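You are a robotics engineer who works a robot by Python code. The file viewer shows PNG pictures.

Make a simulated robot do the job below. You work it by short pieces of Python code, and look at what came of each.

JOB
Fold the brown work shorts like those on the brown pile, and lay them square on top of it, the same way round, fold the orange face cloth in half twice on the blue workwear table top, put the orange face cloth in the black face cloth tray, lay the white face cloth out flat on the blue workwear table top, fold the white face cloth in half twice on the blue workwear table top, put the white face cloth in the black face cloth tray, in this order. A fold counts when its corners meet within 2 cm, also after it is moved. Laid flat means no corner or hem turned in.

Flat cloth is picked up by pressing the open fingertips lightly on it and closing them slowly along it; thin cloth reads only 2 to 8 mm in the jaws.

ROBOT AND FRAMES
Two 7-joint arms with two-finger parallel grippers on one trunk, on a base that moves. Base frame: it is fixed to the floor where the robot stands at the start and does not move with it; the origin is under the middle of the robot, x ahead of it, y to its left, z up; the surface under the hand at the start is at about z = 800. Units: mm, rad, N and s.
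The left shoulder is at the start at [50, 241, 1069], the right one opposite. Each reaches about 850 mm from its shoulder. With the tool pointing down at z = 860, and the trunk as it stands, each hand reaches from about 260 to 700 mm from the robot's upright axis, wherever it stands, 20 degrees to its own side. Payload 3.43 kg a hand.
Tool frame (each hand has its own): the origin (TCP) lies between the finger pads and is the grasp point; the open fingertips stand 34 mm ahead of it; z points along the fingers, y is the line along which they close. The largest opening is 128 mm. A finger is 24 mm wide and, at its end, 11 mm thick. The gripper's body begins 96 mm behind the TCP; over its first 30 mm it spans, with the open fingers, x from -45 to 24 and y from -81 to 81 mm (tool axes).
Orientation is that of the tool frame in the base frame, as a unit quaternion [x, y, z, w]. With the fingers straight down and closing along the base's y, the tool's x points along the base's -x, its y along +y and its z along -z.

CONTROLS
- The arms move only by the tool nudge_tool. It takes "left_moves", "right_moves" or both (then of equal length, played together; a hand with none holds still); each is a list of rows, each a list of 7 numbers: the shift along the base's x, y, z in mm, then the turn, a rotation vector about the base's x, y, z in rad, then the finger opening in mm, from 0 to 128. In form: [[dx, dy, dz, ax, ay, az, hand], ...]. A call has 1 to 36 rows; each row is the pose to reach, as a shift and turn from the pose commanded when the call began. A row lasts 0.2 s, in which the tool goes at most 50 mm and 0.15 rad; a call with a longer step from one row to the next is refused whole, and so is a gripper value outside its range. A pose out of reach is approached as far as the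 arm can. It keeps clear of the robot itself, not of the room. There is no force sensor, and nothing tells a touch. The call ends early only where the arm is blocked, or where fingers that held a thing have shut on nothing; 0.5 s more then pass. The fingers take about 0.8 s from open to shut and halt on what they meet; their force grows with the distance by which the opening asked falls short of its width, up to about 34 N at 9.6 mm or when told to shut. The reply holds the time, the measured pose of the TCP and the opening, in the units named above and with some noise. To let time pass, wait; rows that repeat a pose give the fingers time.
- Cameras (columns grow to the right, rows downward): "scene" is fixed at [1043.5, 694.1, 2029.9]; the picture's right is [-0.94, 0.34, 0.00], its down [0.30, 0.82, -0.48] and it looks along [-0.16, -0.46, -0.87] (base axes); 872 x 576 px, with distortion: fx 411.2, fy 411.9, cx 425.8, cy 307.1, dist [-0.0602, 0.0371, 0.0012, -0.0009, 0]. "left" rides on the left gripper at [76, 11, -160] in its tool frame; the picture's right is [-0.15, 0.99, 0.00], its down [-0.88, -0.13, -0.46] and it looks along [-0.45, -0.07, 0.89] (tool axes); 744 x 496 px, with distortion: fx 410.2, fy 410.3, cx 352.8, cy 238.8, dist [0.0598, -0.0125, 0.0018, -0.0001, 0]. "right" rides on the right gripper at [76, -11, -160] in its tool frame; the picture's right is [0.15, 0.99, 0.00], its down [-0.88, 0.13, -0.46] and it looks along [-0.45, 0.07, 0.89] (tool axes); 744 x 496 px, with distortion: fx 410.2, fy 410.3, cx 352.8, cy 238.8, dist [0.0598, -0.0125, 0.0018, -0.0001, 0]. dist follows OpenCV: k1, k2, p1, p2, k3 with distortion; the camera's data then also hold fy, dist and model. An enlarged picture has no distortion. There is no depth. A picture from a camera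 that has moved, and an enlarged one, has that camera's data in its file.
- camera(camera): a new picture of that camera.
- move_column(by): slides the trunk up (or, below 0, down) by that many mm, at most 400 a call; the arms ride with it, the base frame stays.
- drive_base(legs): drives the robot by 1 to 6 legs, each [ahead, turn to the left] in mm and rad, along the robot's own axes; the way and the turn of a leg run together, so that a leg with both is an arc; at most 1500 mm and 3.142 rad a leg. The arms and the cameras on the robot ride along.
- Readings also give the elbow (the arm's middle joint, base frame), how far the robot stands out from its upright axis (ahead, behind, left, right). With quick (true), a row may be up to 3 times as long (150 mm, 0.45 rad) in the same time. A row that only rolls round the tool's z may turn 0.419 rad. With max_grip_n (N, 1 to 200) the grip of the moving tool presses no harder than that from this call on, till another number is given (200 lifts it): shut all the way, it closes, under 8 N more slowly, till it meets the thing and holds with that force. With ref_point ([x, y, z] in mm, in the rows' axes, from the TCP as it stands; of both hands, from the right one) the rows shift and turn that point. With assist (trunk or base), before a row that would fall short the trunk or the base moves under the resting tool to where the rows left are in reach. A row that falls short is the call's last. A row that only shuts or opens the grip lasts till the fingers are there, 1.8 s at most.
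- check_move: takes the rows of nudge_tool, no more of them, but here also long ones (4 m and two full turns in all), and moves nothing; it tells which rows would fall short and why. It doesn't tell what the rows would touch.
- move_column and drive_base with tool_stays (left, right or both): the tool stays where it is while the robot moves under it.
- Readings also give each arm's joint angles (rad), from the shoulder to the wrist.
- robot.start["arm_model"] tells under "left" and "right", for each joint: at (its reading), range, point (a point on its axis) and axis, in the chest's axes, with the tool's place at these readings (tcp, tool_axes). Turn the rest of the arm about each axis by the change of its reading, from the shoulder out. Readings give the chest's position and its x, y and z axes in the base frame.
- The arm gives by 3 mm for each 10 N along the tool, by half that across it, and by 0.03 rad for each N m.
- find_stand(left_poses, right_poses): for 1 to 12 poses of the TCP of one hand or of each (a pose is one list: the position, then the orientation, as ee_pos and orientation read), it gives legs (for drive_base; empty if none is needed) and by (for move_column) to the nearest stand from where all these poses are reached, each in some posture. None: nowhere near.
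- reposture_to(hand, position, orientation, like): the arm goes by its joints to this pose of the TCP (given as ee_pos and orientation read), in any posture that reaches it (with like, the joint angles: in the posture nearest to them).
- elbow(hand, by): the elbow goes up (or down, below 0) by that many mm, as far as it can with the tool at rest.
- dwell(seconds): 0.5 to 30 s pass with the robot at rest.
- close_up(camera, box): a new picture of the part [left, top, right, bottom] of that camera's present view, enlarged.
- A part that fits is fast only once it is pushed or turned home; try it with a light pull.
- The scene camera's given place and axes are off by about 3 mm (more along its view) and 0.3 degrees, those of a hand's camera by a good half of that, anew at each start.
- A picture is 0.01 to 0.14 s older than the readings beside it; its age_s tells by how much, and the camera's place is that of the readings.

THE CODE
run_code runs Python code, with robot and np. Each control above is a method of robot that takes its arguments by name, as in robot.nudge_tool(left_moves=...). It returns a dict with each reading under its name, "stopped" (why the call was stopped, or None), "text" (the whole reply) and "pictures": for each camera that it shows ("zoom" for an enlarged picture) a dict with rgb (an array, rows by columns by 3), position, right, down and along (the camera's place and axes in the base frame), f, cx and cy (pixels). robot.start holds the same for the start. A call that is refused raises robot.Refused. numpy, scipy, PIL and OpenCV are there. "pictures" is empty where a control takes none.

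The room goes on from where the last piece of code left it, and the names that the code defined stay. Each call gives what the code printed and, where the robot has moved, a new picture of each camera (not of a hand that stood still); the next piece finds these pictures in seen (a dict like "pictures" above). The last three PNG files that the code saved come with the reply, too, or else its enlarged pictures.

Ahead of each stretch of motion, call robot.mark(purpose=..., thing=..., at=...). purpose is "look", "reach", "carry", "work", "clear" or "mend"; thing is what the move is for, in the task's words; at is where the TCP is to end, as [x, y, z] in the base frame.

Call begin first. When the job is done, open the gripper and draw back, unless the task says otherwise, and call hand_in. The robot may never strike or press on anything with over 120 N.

Request:
begin()

```text
The code runs in /workdir/runs/start0.
clock: 0.0
left_ee_pos: [440.3, -5.0, 1051.4]
left_orientation: [-0.001, 1.0, 0.0, -0.001]
left_width: 128.1
left_joint angles: [2.143, 0.129, -1.663, 1.293, -1.018, 1.712, -1.963]
left_elbow: [311.0, 261.0, 1235.0]
right_ee_pos: [377.0, -340.6, 1047.6]
right_orientation: [0.0, 1.0, 0.0, -0.001]
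right_width: 128.1
right_joint angles: [-0.22, 2.241, 0.527, 1.829, -0.88, 1.606, -2.615]
right_elbow: [111.0, -478.0, 1261.0]
trunk travel left (down, up): [-240.0, 161.0]
robot x, y, heading: [1.6, 2.3, -0.001]
stands out: [480.0, 280.0, 320.0, 550.0]
chest position: [-0.0, 0.0, 1068.6]
chest axes: [[1.0, 0.0, 0.0], [0.0, 1.0, 0.0], [0.0, 0.0, 1.0]]
at 0 s; pictures: scene, right, left
```

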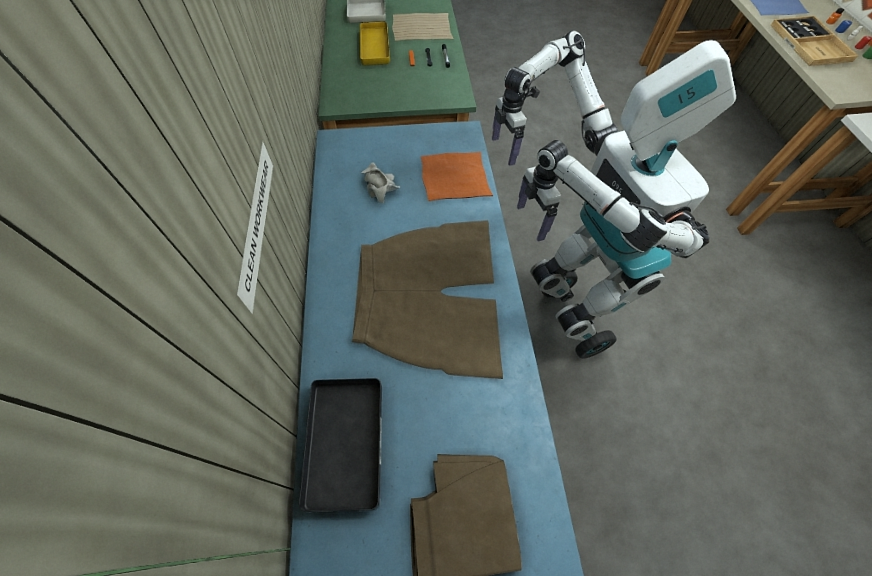

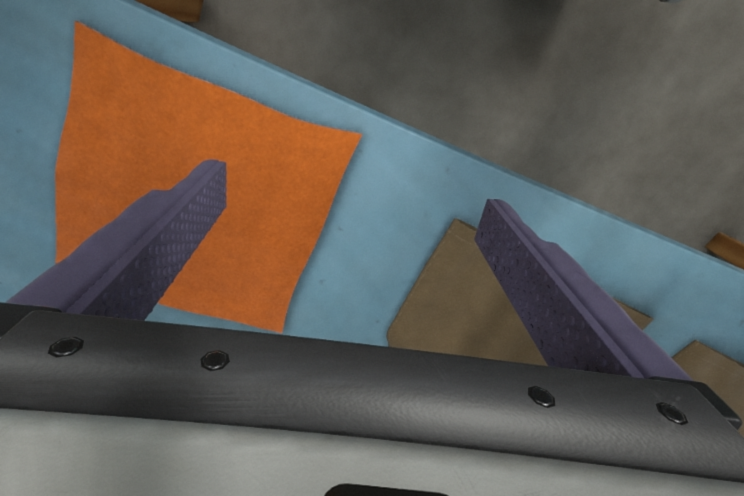

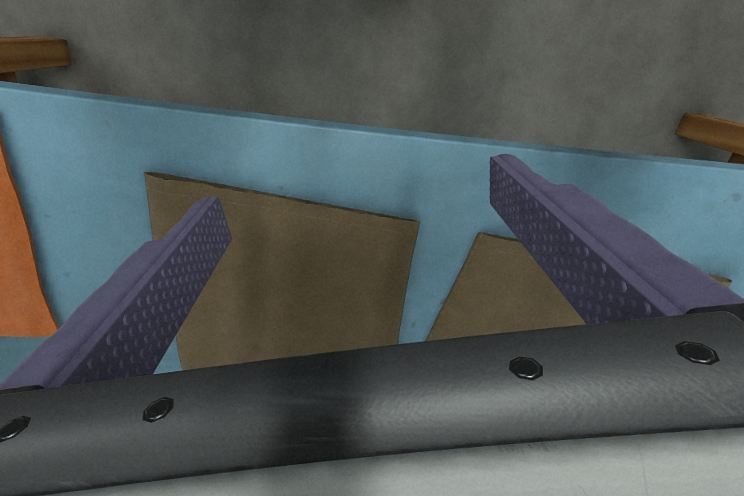

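```python
import numpy as np, cv2, json
from PIL import Image
S=robot.start
print(S.keys())
for k,v in S['pictures'].items():
    print(k,{a:(b if a!='rgb' else b.shape) for a,b in v.items()})
print(S['arm_model'])
print(S['text'])
r=robot.close_up(camera='scene',box=[380,430,560,576])
z=r['pictures']['zoom']; print({a:(b if a!='rgb' else b.shape) for a,b in z.items()})
Image.fromarray(z['rgb']).save('pile.png'); Zpile=z
r=robot.close_up(camera='scene',box=[320,200,540,400])
z=r['pictures']['zoom']; Zshorts=z
Image.fromarray(z['rgb']).save('shorts.png')
r=robot.close_up(camera='scene',box=[340,130,510,230])
z=r['pictures']['zoom']; Zcl=z
Image.fromarray(z['rgb']).save('cloths.png')
```

```text
dict_keys(['stopped', 'text', 'clock', 'left_ee_pos', 'left_orientation', 'left_width', 'left_joint angles', 'left_elbow', 'right_ee_pos', 'right_orientation', 'right_width', 'right_joint angles', 'right_elbow', 'trunk travel left (down, up)', 'robot x, y, heading', 'stands out', 'chest position', 'chest axes', 'pictures', 'arm_model'])
scene {'position': array([1043.5,  694.1, 2029.9]), 'right': array([-0.9406,  0.3395,  0.    ]), 'down': array([ 0.2969,  0.8227, -0.4848]), 'along': array([-0.1646, -0.456 , -0.8746]), 'f': 411.2, 'cx': 425.8, 'cy': 307.1, 'fy': 411.9, 'dist': array([-0.0602,  0.0371,  0.0012, -0.0009,  0.    ]), 'model': 'radial', 'age_s': 0.064, 'rgb': (576, 872, 3)}
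right {'position': array([ 301.3, -351.5, 1206.7]), 'right': array([-1.468e-01,  9.891e-01, -3.000e-04]), 'down': array([0.8809, 0.1308, 0.4548]), 'along': array([ 0.4499,  0.0665, -0.8905]), 'f': 410.2, 'cx': 352.8, 'cy': 238.8, 'fy': 410.3, 'dist': array([ 0.0598, -0.0125,  0.0018, -0.0001,  0.    ]), 'model': 'radial', 'age_s': 0.019, 'rgb': (496, 744, 3)}
left {'position': array([ 364.2,    6.1, 1211.5]), 'right': array([1.438e-01, 9.896e-01, 2.000e-04]), 'down': array([ 0.8812, -0.1282,  0.4551]), 'along': array([ 0.4504, -0.0653, -0.8905]), 'f': 410.2, 'cx': 352.8, 'cy': 238.8, 'fy': 410.3, 'dist': array([ 0.0598, -0.0125,  0.0018, -0.0001,  0.    ]), 'model': 'radial', 'age_s': 0.027, 'rgb': (496, 744, 3)}
{'left': {'at': [2.14396, 0.12915, -1.66312, 1.29364, -1.01788, 1.71199, -1.96297], 'range': [[-1.15192, 2.96706], [-0.40143, 2.56563], [-2.56563, 2.56563], [0.03491, 2.51327], [-2.86234, 2.86234], [-2.00713, 2.00713], [-3.00197, 3.00197]], 'point': [[50.0, 176.7, 0.0], [50.0, 241.1, 0.0], [127.5, 253.1, 50.0], [311.4, 261.3, 166.6], [363.1, 181.4, 190.3], [440.5, -5.1, 218.8], [440.4, -5.1, 163.8]], 'axis': [[0.0, -1.0, 0.0], [-0.5423, 0.0, 0.8402], [-0.8332, -0.1288, -0.5378], [0.53, 0.0913, -0.8431], [-0.3797, 0.9145, -0.1396], [0.9236, 0.3833, -0.0008], [0.0011, -0.0007, 1.0]], 'slides': [False, False, False, False, False, False, False], 'tcp': [440.2, -5.0, -17.2], 'tool_axes': [[-1.0, -0.0012, 0.0011], [-0.0012, 1.0, 0.0007], [-0.0011, 0.0007, -1.0]]}, 'right': {'at': [-0.22026, 2.24153, 0.52691, 1.82893, -0.87965, 1.60623, -2.61415], 'range': [[-1.15192, 2.96706], [-0.40143, 2.56563], [-2.56563, 2.56563], [0.03491, 2.51327], [-2.86234, 2.86234], [-2.00713, 2.00713], [-3.00197, 3.00197]], 'point': [[50.0, -176.8, 0.0], [50.0, -241.2, 0.0], [62.6, -314.0, 56.4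], [110.7, -477.7, 191.9], [201.0, -443.1, 208.0], [377.3, -340.6, 215.0], [377.2, -340.6, 160.0]], 'axis': [[0.0, -1.0, 0.0], [-0.9759, 0.0, 0.2184], [0.1358, -0.7833, 0.6066], [-0.3428, 0.5373, 0.7706], [0.864, 0.5022, 0.0342], [-0.5026, 0.8645, 0.0008], [-0.0014, 0.0002, -1.0]], 'slides': [False, False, False, False, False, False, False], 'tcp': [376.9, -340.6, -21.0], 'tool_axes': [[-1.0, 0.0008, 0.0014], [0.0008, 1.0, 0.0002], [-0.0014, 0.0002, -1.0]]}}
clock: 0.0
left_ee_pos: [440.3, -5.0, 1051.4]
left_orientation: [-0.001, 1.0, 0.0, -0.001]
left_width: 128.1
left_joint angles: [2.143, 0.129, -1.663, 1.293, -1.018, 1.712, -1.963]
left_elbow: [311.0, 261.0, 1235.0]
right_ee_pos: [377.0, -340.6, 1047.6]
right_orientation: [0.0, 1.0, 0.0, -0.001]
right_width: 128.1
right_joint angles: [-0.22, 2.241, 0.527, 1.829, -0.88, 1.606, -2.615]
right_elbow: [111.0, -478.0, 1261.0]
trunk travel left (down, up): [-240.0, 161.0]
robot x, y, heading: [1.6, 2.3, -0.001]
stands out: [480.0, 280.0, 320.0, 550.0]
chest position: [-0.0, 0.0, 1068.6]
chest axes: [[1.0, 0.0, 0.0], [0.0, 1.0, 0.0], [0.0, 0.0, 1.0]]
{'position': array([1043.5,  694.1, 2029.9]), 'right': array([-0.9406,  0.3395,  0.    ]), 'down': array([ 0.2969,  0.8227, -0.4848]), 'along': array([-0.1646, -0.456 , -0.8746]), 'f': 1575.3, 'cx': 261.9, 'cy': -472.2, 'age_s': 0.064, 'rgb': (577, 872, 3)}
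at 0 s; pictures: pile.png, shorts.png, cloths.png
```

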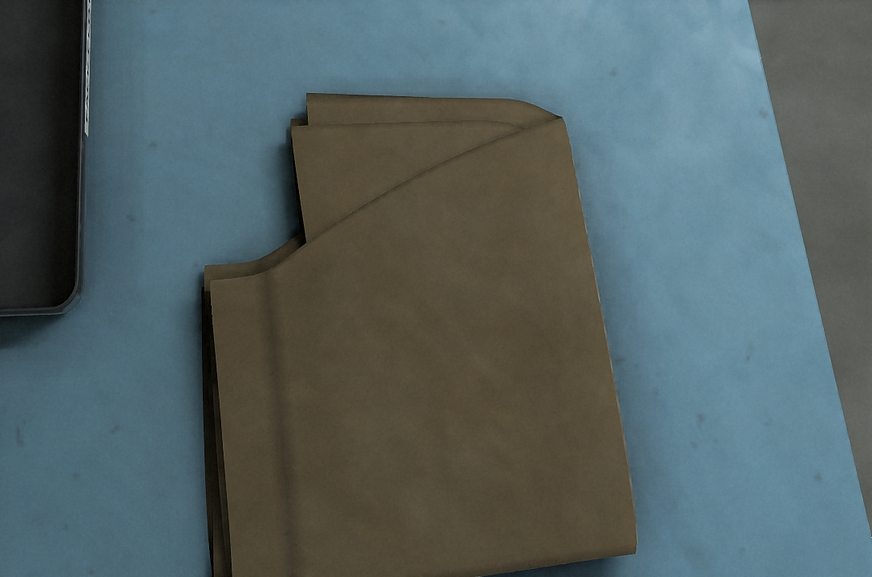

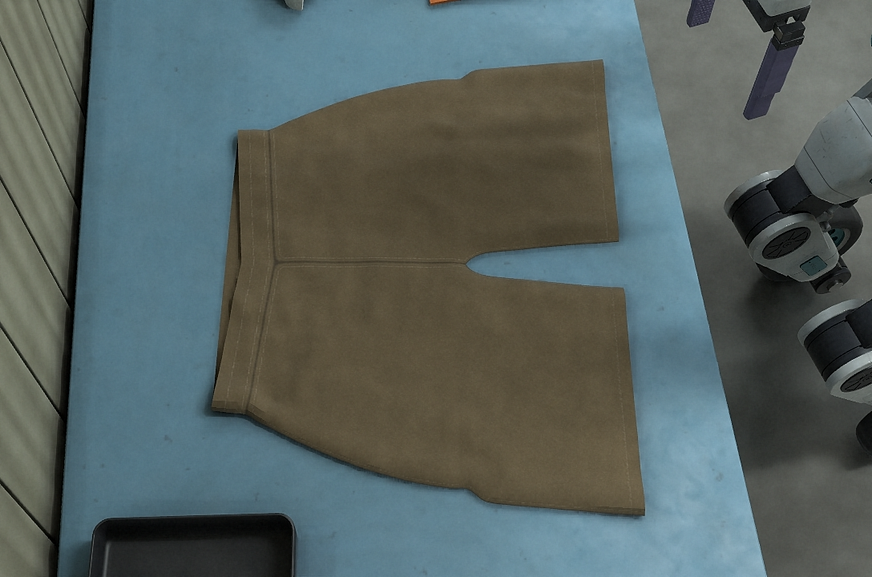

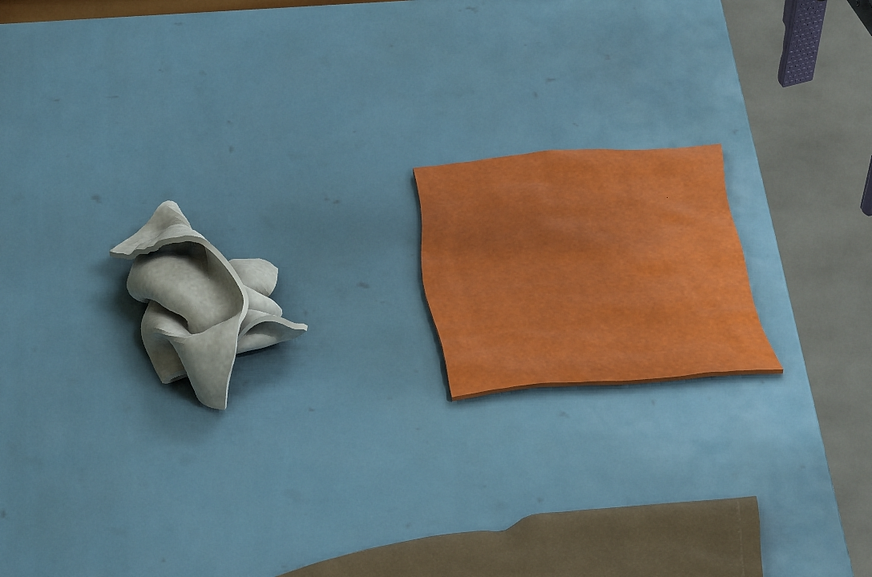

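```python
def _K(p): return np.array([[p['f'],0,p['cx']],[0,p.get('fy',p['f']),p['cy']],[0,0,1.]])
def _D(p): return np.array(p['dist'],float) if 'dist' in p and p['dist'] is not None else np.zeros(5)
def _R(p): return np.array([p['right'],p['down'],p['along']],float)
def ray(p,u,v):
    n=cv2.undistortPoints(np.array([[[u,v]]],float),_K(p),_D(p))[0,0]
    d=_R(p).T@np.array([n[0],n[1],1]); return np.array(p['position'],float),d/np.linalg.norm(d)
def px2w(p,u,v,z=800):
    o,d=ray(p,u,v); return o+d*(z-o[2])/d[2]
def w2px(p,P):
    P=np.atleast_2d(np.array(P,float)); c=(P-np.array(p['position']))@_R(p).T
    x=c[:,0]/c[:,2]; y=c[:,1]/c[:,2]; k1,k2,p1,p2,k3=_D(p); r2=x*x+y*y
    f=1+k1*r2+k2*r2*r2+k3*r2**3
    xd=x*f+2*p1*x*y+p2*(r2+2*x*x); yd=y*f+p1*(r2+2*y*y)+2*p2*x*y
    uv=np.c_[xd*p['f']+p['cx'],yd*p.get('fy',p['f'])+p['cy']]
    uv[(c[:,2]<=1)|(r2>2.2)]=-1e4
    return uv
def tri(obs):
    A=np.zeros((3,3));b=np.zeros(3)
    for p,u,v in obs:
        o,d=ray(p,u,v); M=np.eye(3)-np.outer(d,d); A+=M;b+=M@o
    X=np.linalg.solve(A,b)
    return X,[np.linalg.norm(np.cross(X-ray(*o)[0],ray(*o)[1])) for o in obs]
sc=S['pictures']['scene']; L0=S['pictures']['left']; R0=S['pictures']['right']
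# table height by triangulation
print(tri([(Zcl,783,371),(R0,360,133)]))
print(tri([(Zcl,721,144),(R0,76,21)]))
print(tri([(Zcl,452,398),(R0,283,331)]))
print(tri([(Zshorts,603,60),(L0,145,172),(R0,456,219)]))
print(tri([(Zshorts,619,241),(L0,419,221)]))
print(tri([(Zshorts,624,288),(L0,478,232)]))
for uv in [(480,121),(583,575),(317,131),(290,575)]: print(uv,px2w(sc,*uv))
```

```text
(array([ 386.89417984, -330.92618796,  811.14331714]), [np.float64(1.375301227865486), np.float64(1.3753012278655898)])
(array([ 333.30155193, -574.03539839,  820.64965125]), [np.float64(0.5823353796820612), np.float64(0.5823353796820556)])
(array([ 640.26453359, -389.24368268,  810.9548273 ]), [np.float64(2.327958922881669), np.float64(2.327958922881331)])
(array([ 460.90826619, -217.32507859,  813.23379228]), [np.float64(1.6383889367477247), np.float64(1.4564491859222848), np.float64(1.2821255057016374)])
(array([556.35658042,  49.79897745, 810.2408748 ]), [np.float64(0.34734932755631487), np.float64(0.3473493275564938)])
(array([578.43331887, 112.11878216, 810.21541871]), [np.float64(0.023570791594171463), np.float64(0.023570791594087856)])
(480, 121) [ 239.73439931 -790.15096301  800.        ]
(583, 575) [698.63629048 923.58208294 800.        ]
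(317, 131) [ 967.06931707 -979.35101589  800.        ]
(290, 575) [1402.00581685  668.48926442  800.        ]
at 0 s; pictures: none, as the robot has not moved
```

```python
TH=np.radians(-15.0)
U=np.array([np.cos(TH),np.sin(TH),0]); V=np.array([-np.sin(TH),np.cos(TH),0]); Z=np.array([0,0,1.])
def T2W(a,b,z=0): return a*U+b*V+z*Z
def W2T(P): P=np.array(P,float); return np.array([P@U,P@V,P[...,2]]).T
def pt(p,u,v,z=808): return W2T(px2w(p,u,v,z)).round(1)
def ortho(p,a0,a1,b0,b1,z=808,s=1.0,name=None,grid=50,marks=()):
    # picture up = +a (away from robot), picture left = +b
    H=int((a1-a0)*s);W=int((b1-b0)*s)
    aa=a1-(np.arange(H)+.5)/s; bb=b1-(np.arange(W)+.5)/s
    A,B=np.meshgrid(aa,bb,indexing='ij')
    P=A.reshape(-1,1)*U+B.reshape(-1,1)*V+z*Z
    uv=w2px(p,P).reshape(H,W,2).astype(np.float32)
    im=cv2.remap(p['rgb'],uv[...,0],uv[...,1],cv2.INTER_CUBIC)
    raw=im.copy()
    if grid:
        ov=im.copy()
        for a in range(int(np.ceil(a0/grid))*grid,int(a1)+1,grid):
            y=int((a1-a)*s); cv2.line(ov,(0,y),(W,y),(255,255,255),1)
        for b in range(int(np.ceil(b0/grid))*grid,int(b1)+1,grid):
            x=int((b1-b)*s); cv2.line(ov,(x,0),(x,H),(255,255,255),1)
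        im=cv2.addWeighted(ov,.22,im,.78,0)
        for a in range(int(np.ceil(a0/grid))*grid,int(a1)+1,grid):
            cv2.putText(im,str(a),(2,int((a1-a)*s)-2),0,.38,(255,255,0),1)
        for b in range(int(np.ceil(b0/grid))*grid,int(b1)+1,grid):
            cv2.putText(im,str(b),(int((b1-b)*s)+1,11),0,.38,(255,255,0),1)
    for m in marks:
        cv2.circle(im,(int((b1-m[1])*s),int((a1-m[0])*s)),3,(255,0,0),1)
    if name: Image.fromarray(im).save(name)
    return raw
ortho(sc,350,1250,-800,1200,s=0.7,name='top.png',grid=100)
ortho(Zpile,500,1050,700,1150,z=840,s=2,name='pile_top.png')
ortho(Zshorts,450,1100,-150,600,z=810,s=1.4,name='shorts_top.png')
for uv in [(480,121),(583,575),(317,131),(290,575)]: print(uv,pt(sc,*uv,805))
```

```text
(480, 121) [ 437.7 -694.5  805. ]
(583, 575) [ 437.4 1072.4  805. ]
(317, 131) [1186.1 -689.   805. ]
(290, 575) [1179.8 1008.3  805. ]
at 0 s; pictures: top.png, pile_top.png, shorts_top.png
```

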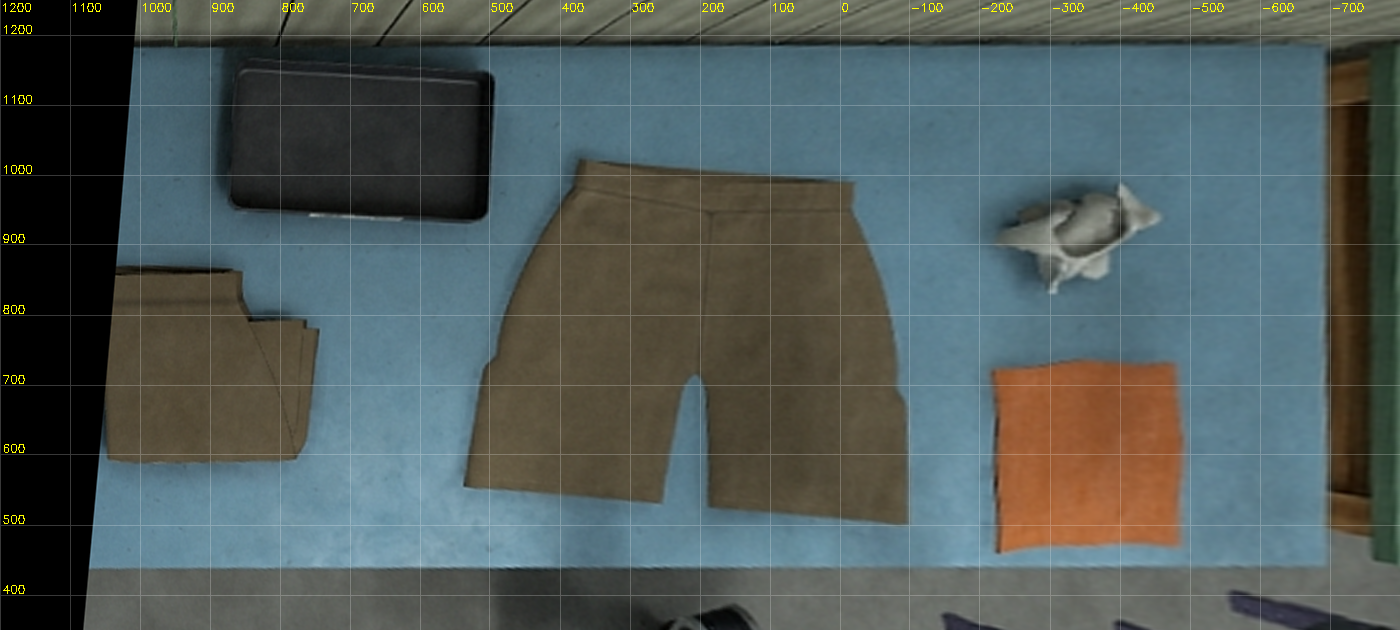

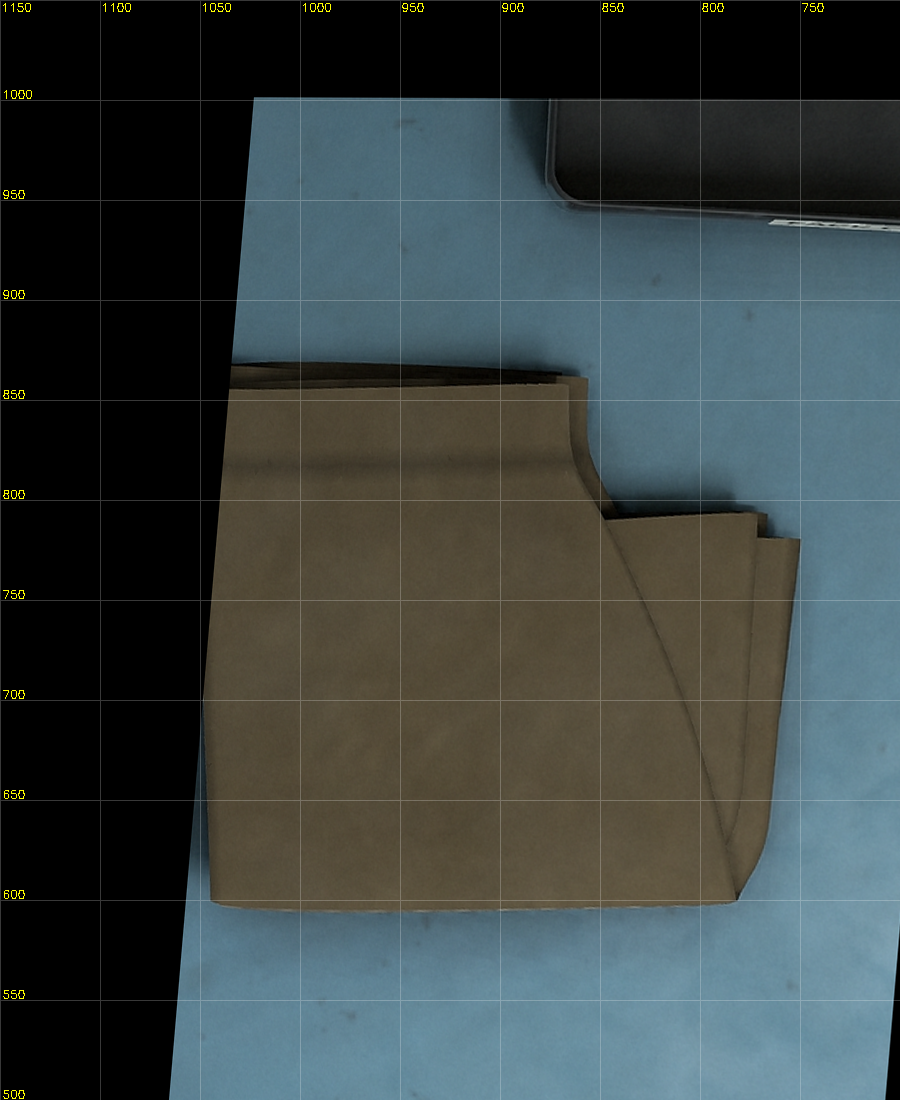

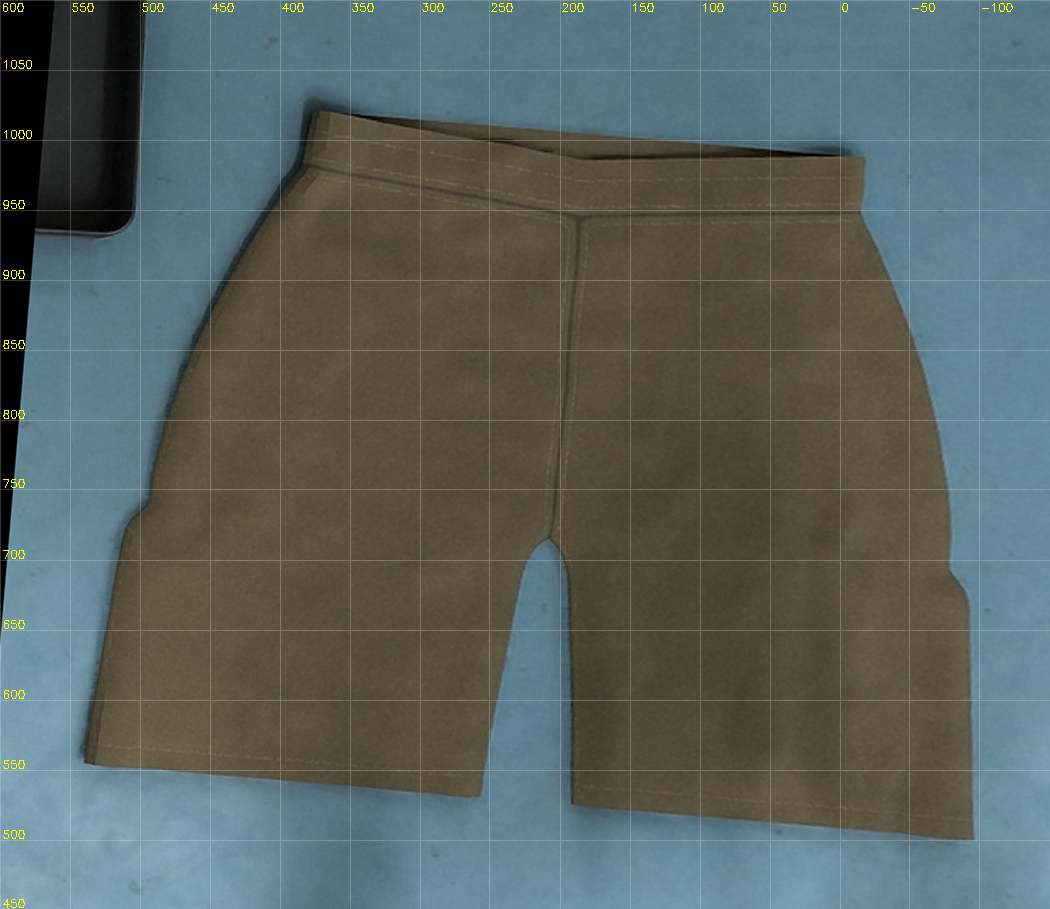

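```python
def zoom(cam,box,name=None,gain=1.0,gamma=1.0):
    z=robot.close_up(camera=cam,box=[int(x) for x in box])['pictures']['zoom']
    if name:
        im=np.clip(255*(z['rgb']/255.*gain)**gamma,0,255).astype(np.uint8); Image.fromarray(im).save(name)
    return z
z1=zoom('scene',[400,445,520,525],'z1.png',1.8,0.8)
z2=zoom('scene',[390,506,496,576],'z2.png',1.8,0.8)
z3=zoom('scene',[330,235,450,355],'z3.png',1.8,0.8)
```

```text
at 0 s; pictures: z1.png, z2.png, z3.png
```

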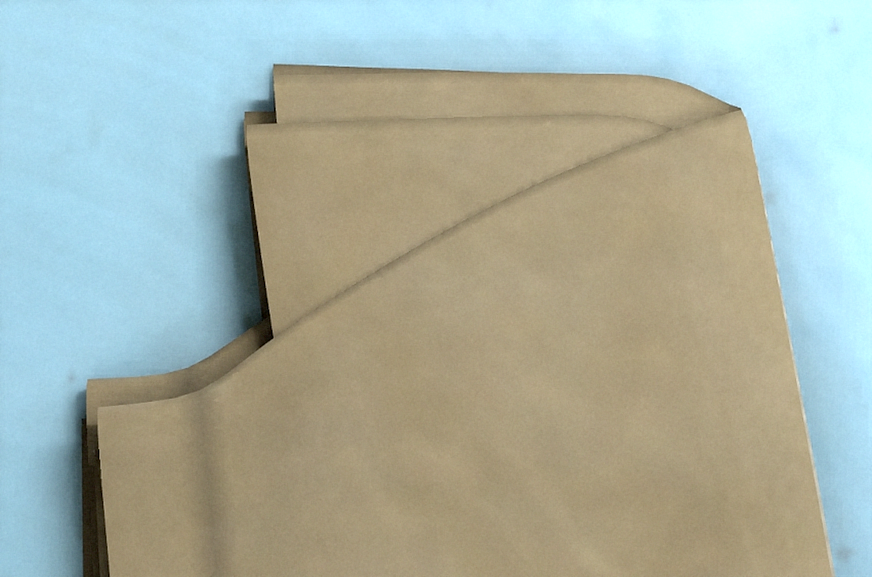

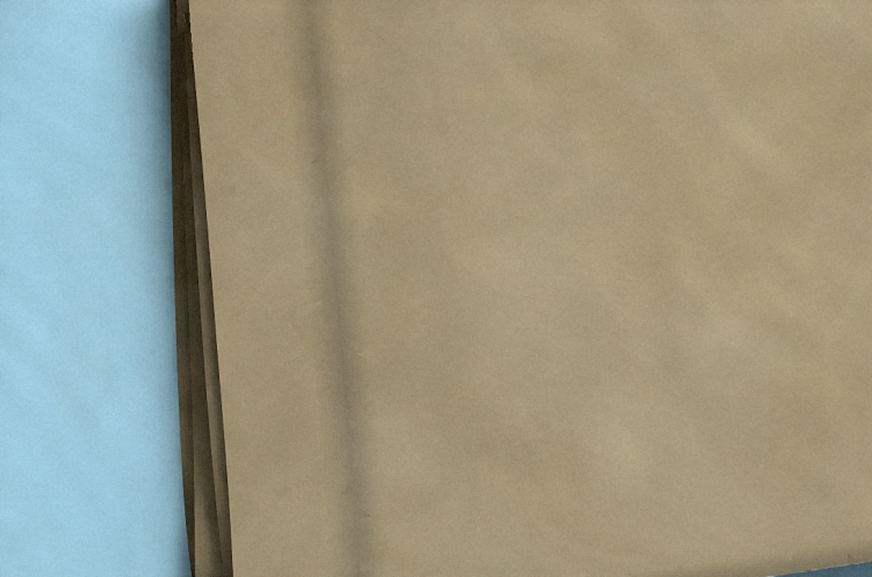

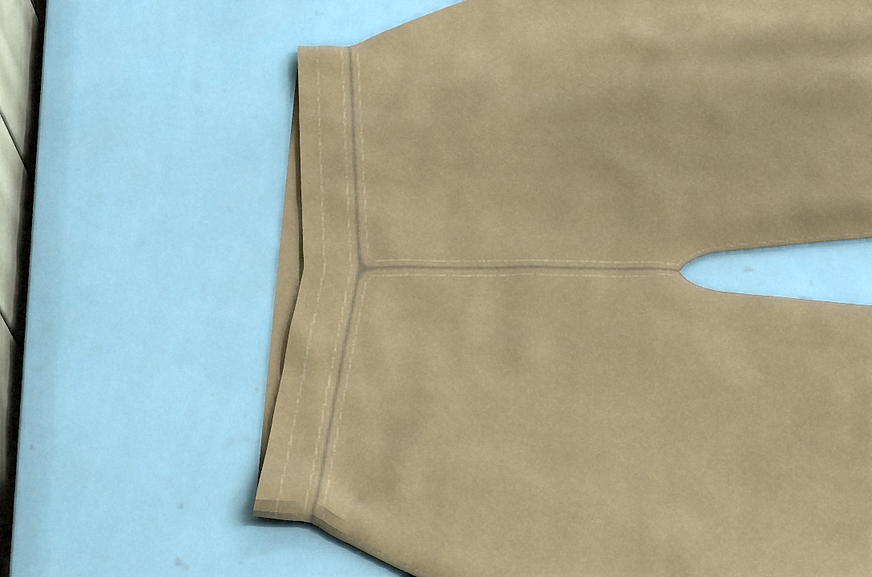

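```python
z=zoom('scene',[470,20,760,380],'rob.png',1.3,0.9)
print('legs', pt(L0,66,52,0),pt(L0,682,125,0),pt(R0,200,10,0),pt(R0,712,245,0))
print(tri([(L0,68,40),(R0,203,0)]),tri([(L0,682,113),(R0,718,233)]))
print('wheels',pt(sc,596,345,80),pt(sc,556,280,80))
z=zoom('scene',[280,365,420,525],'tray.png',1.8,0.8)
import inspect
print([m for m in dir(robot) if not m.startswith('_')])
```

```text
legs [ 505.9 -637.9    0. ] [ 496.8 1052.8    0. ] [ 504.7 -629.7    0. ] [ 507.6 1048.9    0. ]
(array([ 299.53651073, -731.408409  ,   -3.56378737]), [np.float64(2.028185969855107), np.float64(2.0281859698553117)]) (array([722.98504454, 891.00802199, -13.76771962]), [np.float64(0.8241101414584822), np.float64(0.8241101414583498)])
wheels [-128.1  162.6   80. ] [ -13.3 -249.1   80. ]
['Refused', 'start']
at 0 s; pictures: rob.png, tray.png
```

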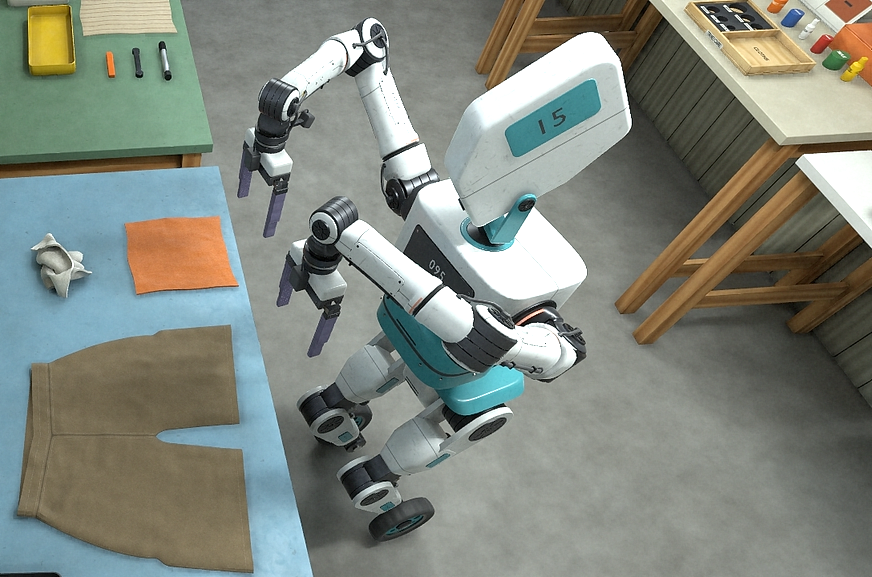

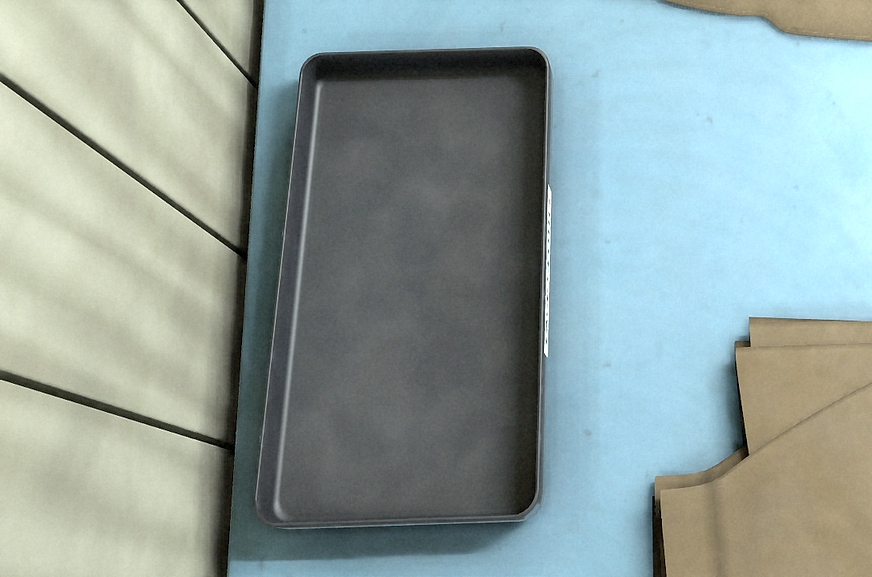

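```python
zr=zoom('scene',[520,130,720,370],'rob.png',1.3,0.9)
print(zr['rgb'].shape)
im=zr['rgb'].copy()
for zz,col in [(800,(255,0,0)),(700,(255,255,0))]:
    for x in [0,100,150,200]:
        uv=w2px(zr,[[x,-150,zz],[x,150,zz]]).astype(int); cv2.line(im,tuple(uv[0]),tuple(uv[1]),col,1)
    uv=w2px(zr,[[-100,0,zz],[250,0,zz]]).astype(int); cv2.line(im,tuple(uv[0]),tuple(uv[1]),col,1)
Image.fromarray(im).save('rob2.png')
zr2=zoom('scene',[560,170,680,290],'rob3.png',1.3,0.9)
```

```text
(577, 872, 3)
at 0 s; pictures: rob.png, rob2.png, rob3.png
```

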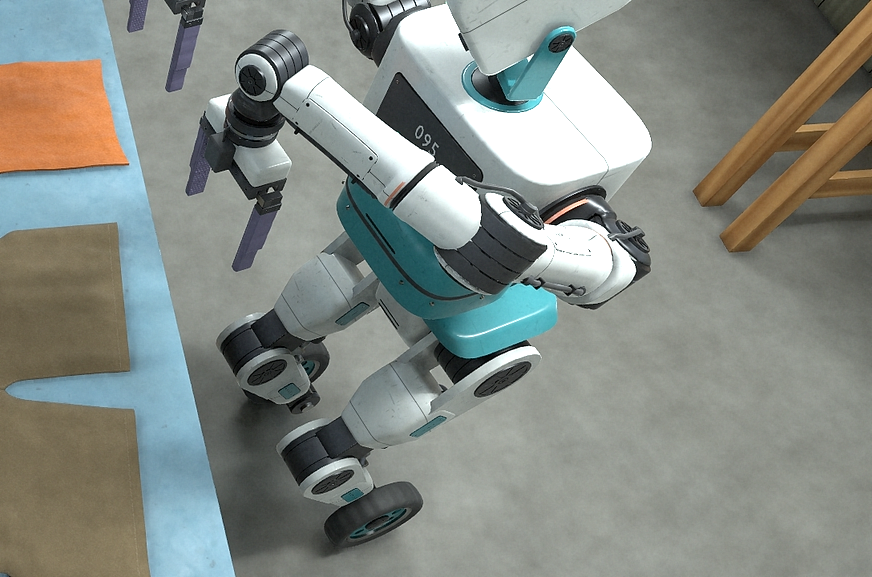

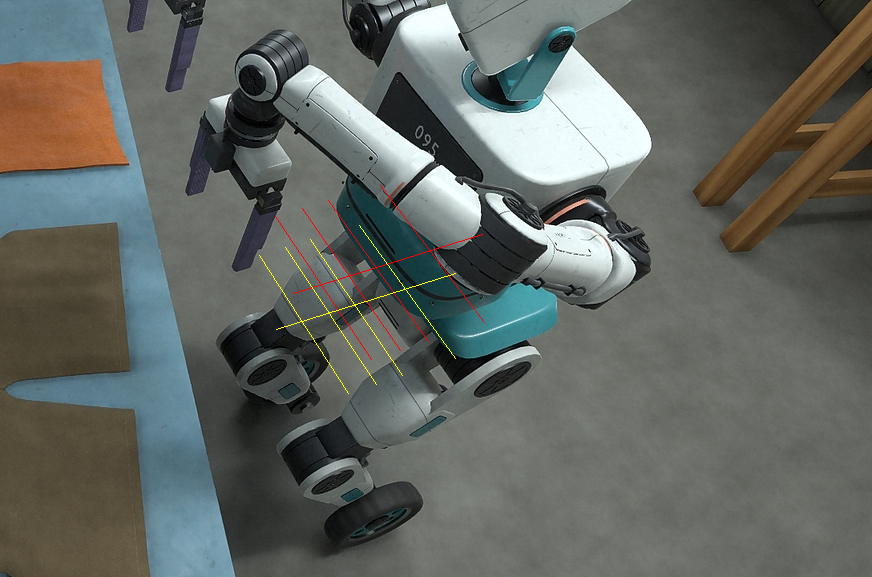

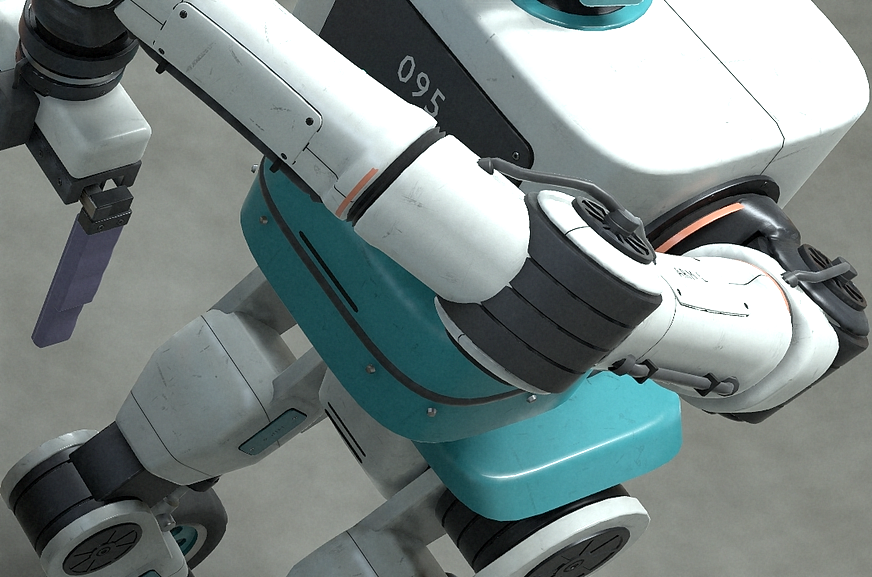

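```python
def mirror(p,uv1,uv2):
    o1,d1=ray(p,*uv1); o2,d2=ray(p,*uv2); M=np.array([1,-1,1]); o2=o2*M; d2=d2*M
    A=np.zeros((3,3));b=np.zeros(3)
    for o,d in [(o1,d1),(o2,d2)]:
        Mx=np.eye(3)-np.outer(d,d);A+=Mx;b+=Mx@o
    X=np.linalg.solve(A,b); return X.round(0),np.linalg.norm(np.cross(X-o1,d1)).round(1)
print(mirror(zr2,(371,369),(264,218)))
print(mirror(zr2,(431,411),(254,168)))
print('knee',mirror(zr,(280,455),(218,345)))
print('knee hub',mirror(zr,(333,481),(266,371)))
from scipy.spatial.transform import Rotation as Rot
AM=S['arm_model']
def fk(h,q):
    m=AM[h]; T=np.eye(4); pts=[]
    for i in range(7):
        ax=np.array(m['axis'][i]);ax/=np.linalg.norm(ax);p=np.array(m['point'][i])
        pts.append((T[:3,:3]@p+T[:3,3],T[:3,:3]@ax))
        R=Rot.from_rotvec(ax*(q[i]-m['at'][i])).as_matrix(); Ti=np.eye(4);Ti[:3,:3]=R;Ti[:3,3]=p-R@p; T=T@Ti
    return T[:3,:3]@np.array(m['tcp'])+T[:3,3], T[:3,:3]@np.array(m['tool_axes']).T, pts
for h in ['left','right']:
    p,R,pts=fk(h,AM[h]['at']); print(p,[np.linalg.norm(pts[i+1][0]-pts[i][0]).round(0) for i in range(6)], np.linalg.norm(pts[3][0]-pts[1][0]),np.linalg.norm(pts[5][0]-pts[3][0]),np.linalg.norm(p-pts[5][0]))
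    print(fk(h,np.zeros(7))[2])
```

```text
(array([135.,  78., 874.]), np.float64(0.5))
(array([115., 127., 874.]), np.float64(0.1))
knee (array([237., 127., 469.]), np.float64(1.6))
knee hub (array([ 60., 141., 261.]), np.float64(0.7))
[440.2  -5.  -17.2] [np.float64(64.0), np.float64(93.0), np.float64(218.0), np.float64(98.0), np.float64(204.0), np.float64(55.0)] 310.6341256204797 300.60041583470905 236.00021186431167
[(array([ 50. , 176.7,   0. ]), array([ 0., -1.,  0.])), (array([ 50. , 241.1,   0. ]), array([1.00000000e+00, 0.00000000e+00, 3.43486323e-07])), (array([ 49.98178218, 241.12172806, -93.00671587]), array([-1.55429859e-05, -6.17374408e-06,  1.00000000e+00])), (array([  69.97598843,  241.20148227, -309.99112857]), array([ 1.22402521e-04, -9.99999991e-01,  5.75651686e-05])), (array([  49.95298952,  241.06884797, -405.99973195]), array([1.79303316e-05, 1.07956764e-04, 9.99999994e-01])), (array([  49.91734103,  241.0789194 , -609.92437153]), array([ 1.27051008e-04, -9.99999990e-01,  5.65626095e-05])), (array([  49.89230587,  241.12416633, -664.92443813]), array([8.38165511e-05, 1.08924353e-04, 9.99999991e-01]))]
[ 376.9 -340.6  -21. ] [np.float64(64.0), np.float64(93.0), np.float64(218.0), np.float64(98.0), np.float64(204.0), np.float64(55.0)] 310.5516865193297 300.6752068262363 236.0003389828074
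[(array([  50. , -176.8,    0. ]), array([ 0., -1.,  0.])), (array([  50. , -241.2,    0. ]), array([-9.99999996e-01,  0.00000000e+00, -9.42928059e-05])), (array([  49.98734529, -241.22132022,  -92.94923015]), array([ 1.40071811e-04, -8.33162395e-05, -9.99999987e-01])), (array([  70.05458916, -241.20397346, -309.90280911]), array([ 6.26548797e-05, -9.99999996e-01,  5.66949041e-05])), (array([  49.98124301, -241.25307078, -405.85862375]), array([ 1.82427660e-04, -6.40638498e-05, -9.99999981e-01])), (array([  49.9974819 , -241.28831608, -609.90993714]), array([ 8.30205056e-05, -9.99999988e-01,  1.31224431e-04])), (array([  50.02660793, -241.30179112, -664.91001868]), array([ 6.75153534e-05, -2.07759987e-04, -9.99999976e-01]))]
at 0 s; pictures: none, as the robot has not moved
```

```python
def sweep(p1,p2,a0,a1,b0,b1,zs,s=1.5,sig=6):
    out=[]
    for z in zs:
        ims=[]
        for p in (p1,p2):
            g=ortho(p,a0,a1,b0,b1,z=z,s=s,grid=0).astype(np.float32).mean(2)
            g=cv2.GaussianBlur(g,(0,0),1.2)-cv2.GaussianBlur(g,(0,0),sig)
            ims.append((g-g.mean())/(g.std()+1e-6))
        out.append((ims[0]*ims[1]).mean())
    out=np.array(out); return zs[out.argmax()],out.max().round(2)
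zs=np.arange(790,822,.5)
Ls=robot.camera(camera='left')['pictures']['left']; Rs=robot.camera(camera='right')['pictures']['right']
print(sweep(Ls,Rs,455,600,-205,-110,zs))
print(sweep(Ls,Rs,450,490,-200,-60,zs))
print('shorts corner',sweep(Ls,Rs,485,520,-115,-75,zs))
zl=zoom('left',[0,80,260,260],'zl.png'); zr_=zoom('right',[300,100,560,280],'zr.png')
a=ortho(zl,430,650,-260,-20,z=803,s=3,grid=0);b=ortho(zr_,430,650,-260,-20,z=803,s=3,grid=0)
Image.fromarray(np.hstack([a,b])).save('cmp.png')
print(sweep(zl,zr_,455,580,-195,-115,zs,s=3,sig=10))
print(sweep(zl,Zcl,455,580,-195,-115,zs,s=3,sig=10),sweep(zr_,Zcl,455,580,-195,-115,zs,s=3,sig=10))
```

```text
(np.float64(819.0), np.float32(0.22))
(np.float64(809.5), np.float32(0.06))
shorts corner (np.float64(807.0), np.float32(0.61))
(np.float64(804.5), np.float32(0.16))
(np.float64(821.5), np.float32(0.13)) (np.float64(806.5), np.float32(0.14))
at 0 s; pictures: zl.png, zr.png, cmp.png
```

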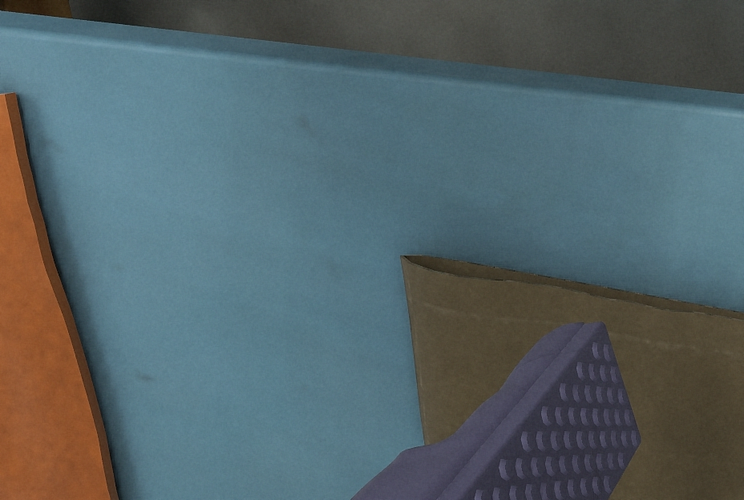

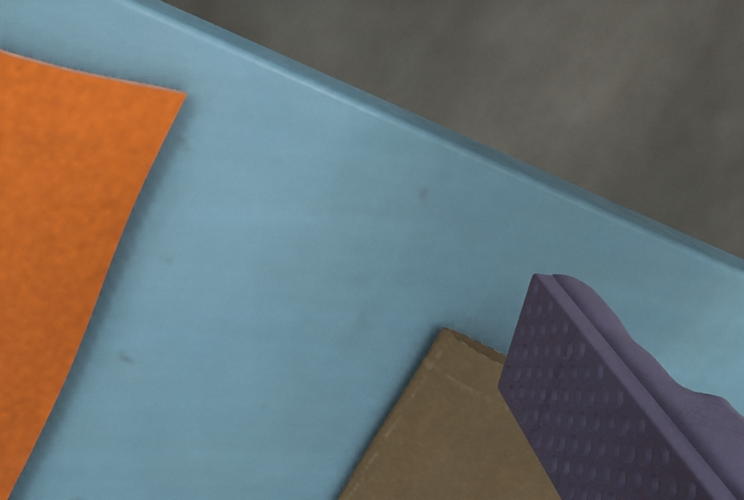

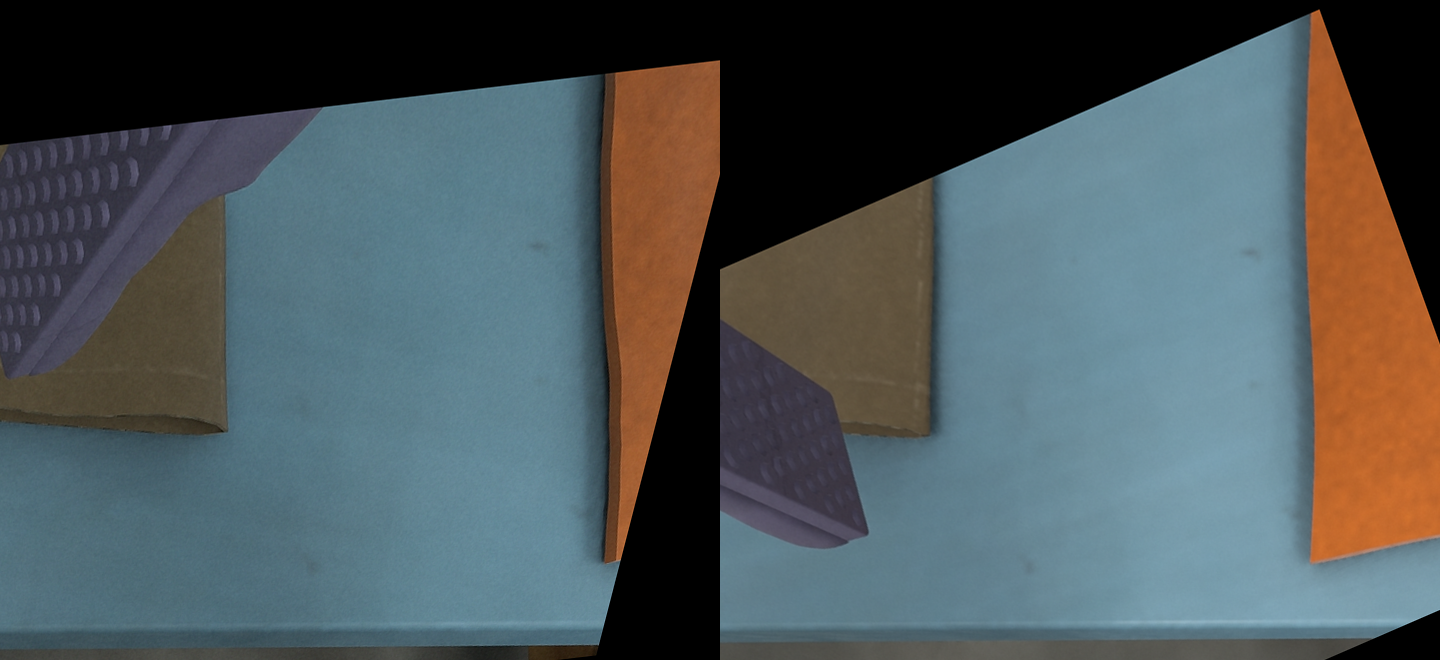

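```python
print(tri([(zl,146,378),(zr_,125,358)]))
print(tri([(zl,304,123),(zr_,423,193)]))
print('shorts corner',tri([(zl,402,256),(zr_,443,327)]))
print('orange corner top',tri([(zl,6,94),(zr_,186,95)]))
from scipy.optimize import least_squares
def Rz(t): return Rot.from_rotvec([0,0,t]).as_matrix()
RT=Rz(TH)  # table axes -> world
def toolR(zdir,ydir):
    z=np.array(zdir,float);z/=np.linalg.norm(z);y=np.array(ydir,float);y-=z*(y@z);y/=np.linalg.norm(y);return np.c_[np.cross(y,z),y,z]
def ori(yaw=0,pitch=0,roll=0):
    # table axes. yaw: hand turned about the vertical (0: closes along b, camera on the robot's side); pitch>0: fingers lean to the hand's front; roll>0: lean to its left
    R0_=np.array([[-1,0,0],[0,1,0],[0,0,-1.]])
    return Rz(np.radians(yaw))@Rot.from_rotvec([np.radians(roll),0,0]).as_matrix()@Rot.from_rotvec([0,-np.radians(pitch),0]).as_matrix()@R0_
print(ori(0,30)[:,2],ori(0,0,30)[:,2])
def jac(h,q):
    p,R,pts=fk(h,q); J=np.zeros((6,7))
    for i,(o,a) in enumerate(pts): J[:3,i]=np.cross(a,p-o);J[3:,i]=a*200
    return p,R,J,pts
def ik(h,P,R,q0,it=60):
    q=np.array(q0,float); rg=np.array(AM[h]['range']);lo=rg[:,0]+.05;hi=rg[:,1]-.05; lo[3]=.25
    for _ in range(it):
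        p,Rc,J,_p=jac(h,q); e=np.r_[P-p,200*Rot.from_matrix(R@Rc.T).as_rotvec()]
        if np.linalg.norm(e)<.3:break
        w=np.ones(7)
        for k in range(2):
            Jw=J*w; dq=w*(Jw.T@np.linalg.solve(Jw@Jw.T+100*np.eye(6),e))
            bad=((q+dq<lo)&(dq<0))|((q+dq>hi)&(dq>0))
            if not bad.any():break
            w[bad]=0.05
        dq*=min(1,.3/np.abs(dq).max()); q=np.clip(q+dq,lo,hi)
    return q,np.linalg.norm(e)
def reach(h,stand,poses,q0=None):
    # stand: a,b,heading(deg, table axes),chest z ; poses [(P table, R table)]
    Rb=Rz(np.radians(stand[2])); o=np.array([stand[0],stand[1],stand[3]]); q=AM[h]['at'] if q0 is None else q0; out=[]
    for P,R in poses:
        q,e=ik(h,Rb.T@(np.array(P)-o),Rb.T@R,q); out.append((q,e))
    return out
print(mirror(zr2,(485,515),(300,310)))
```

```text
(array([ 495.40631963, -336.94092708,  805.27283006]), [np.float64(0.9774157821568118), np.float64(0.9774157821568505)])
(array([ 413.19230762, -238.45323148,  803.91207258]), [np.float64(0.07874621564886454), np.float64(0.07874621564900398)])
shorts corner (array([ 462.36576826, -219.29792426,  809.18318241]), [np.float64(0.5589959121993512), np.float64(0.5589959121994956)])
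orange corner top (array([ 388.84938367, -329.62004899,  811.72832837]), [np.float64(0.1948273175154743), np.float64(0.1948273175154707)])
[ 0.5        0.        -0.8660254] [ 0.         0.5       -0.8660254]
(array([-34., 128., 646.]), np.float64(12.4))
at 0 s; pictures: none, as the robot has not moved
```

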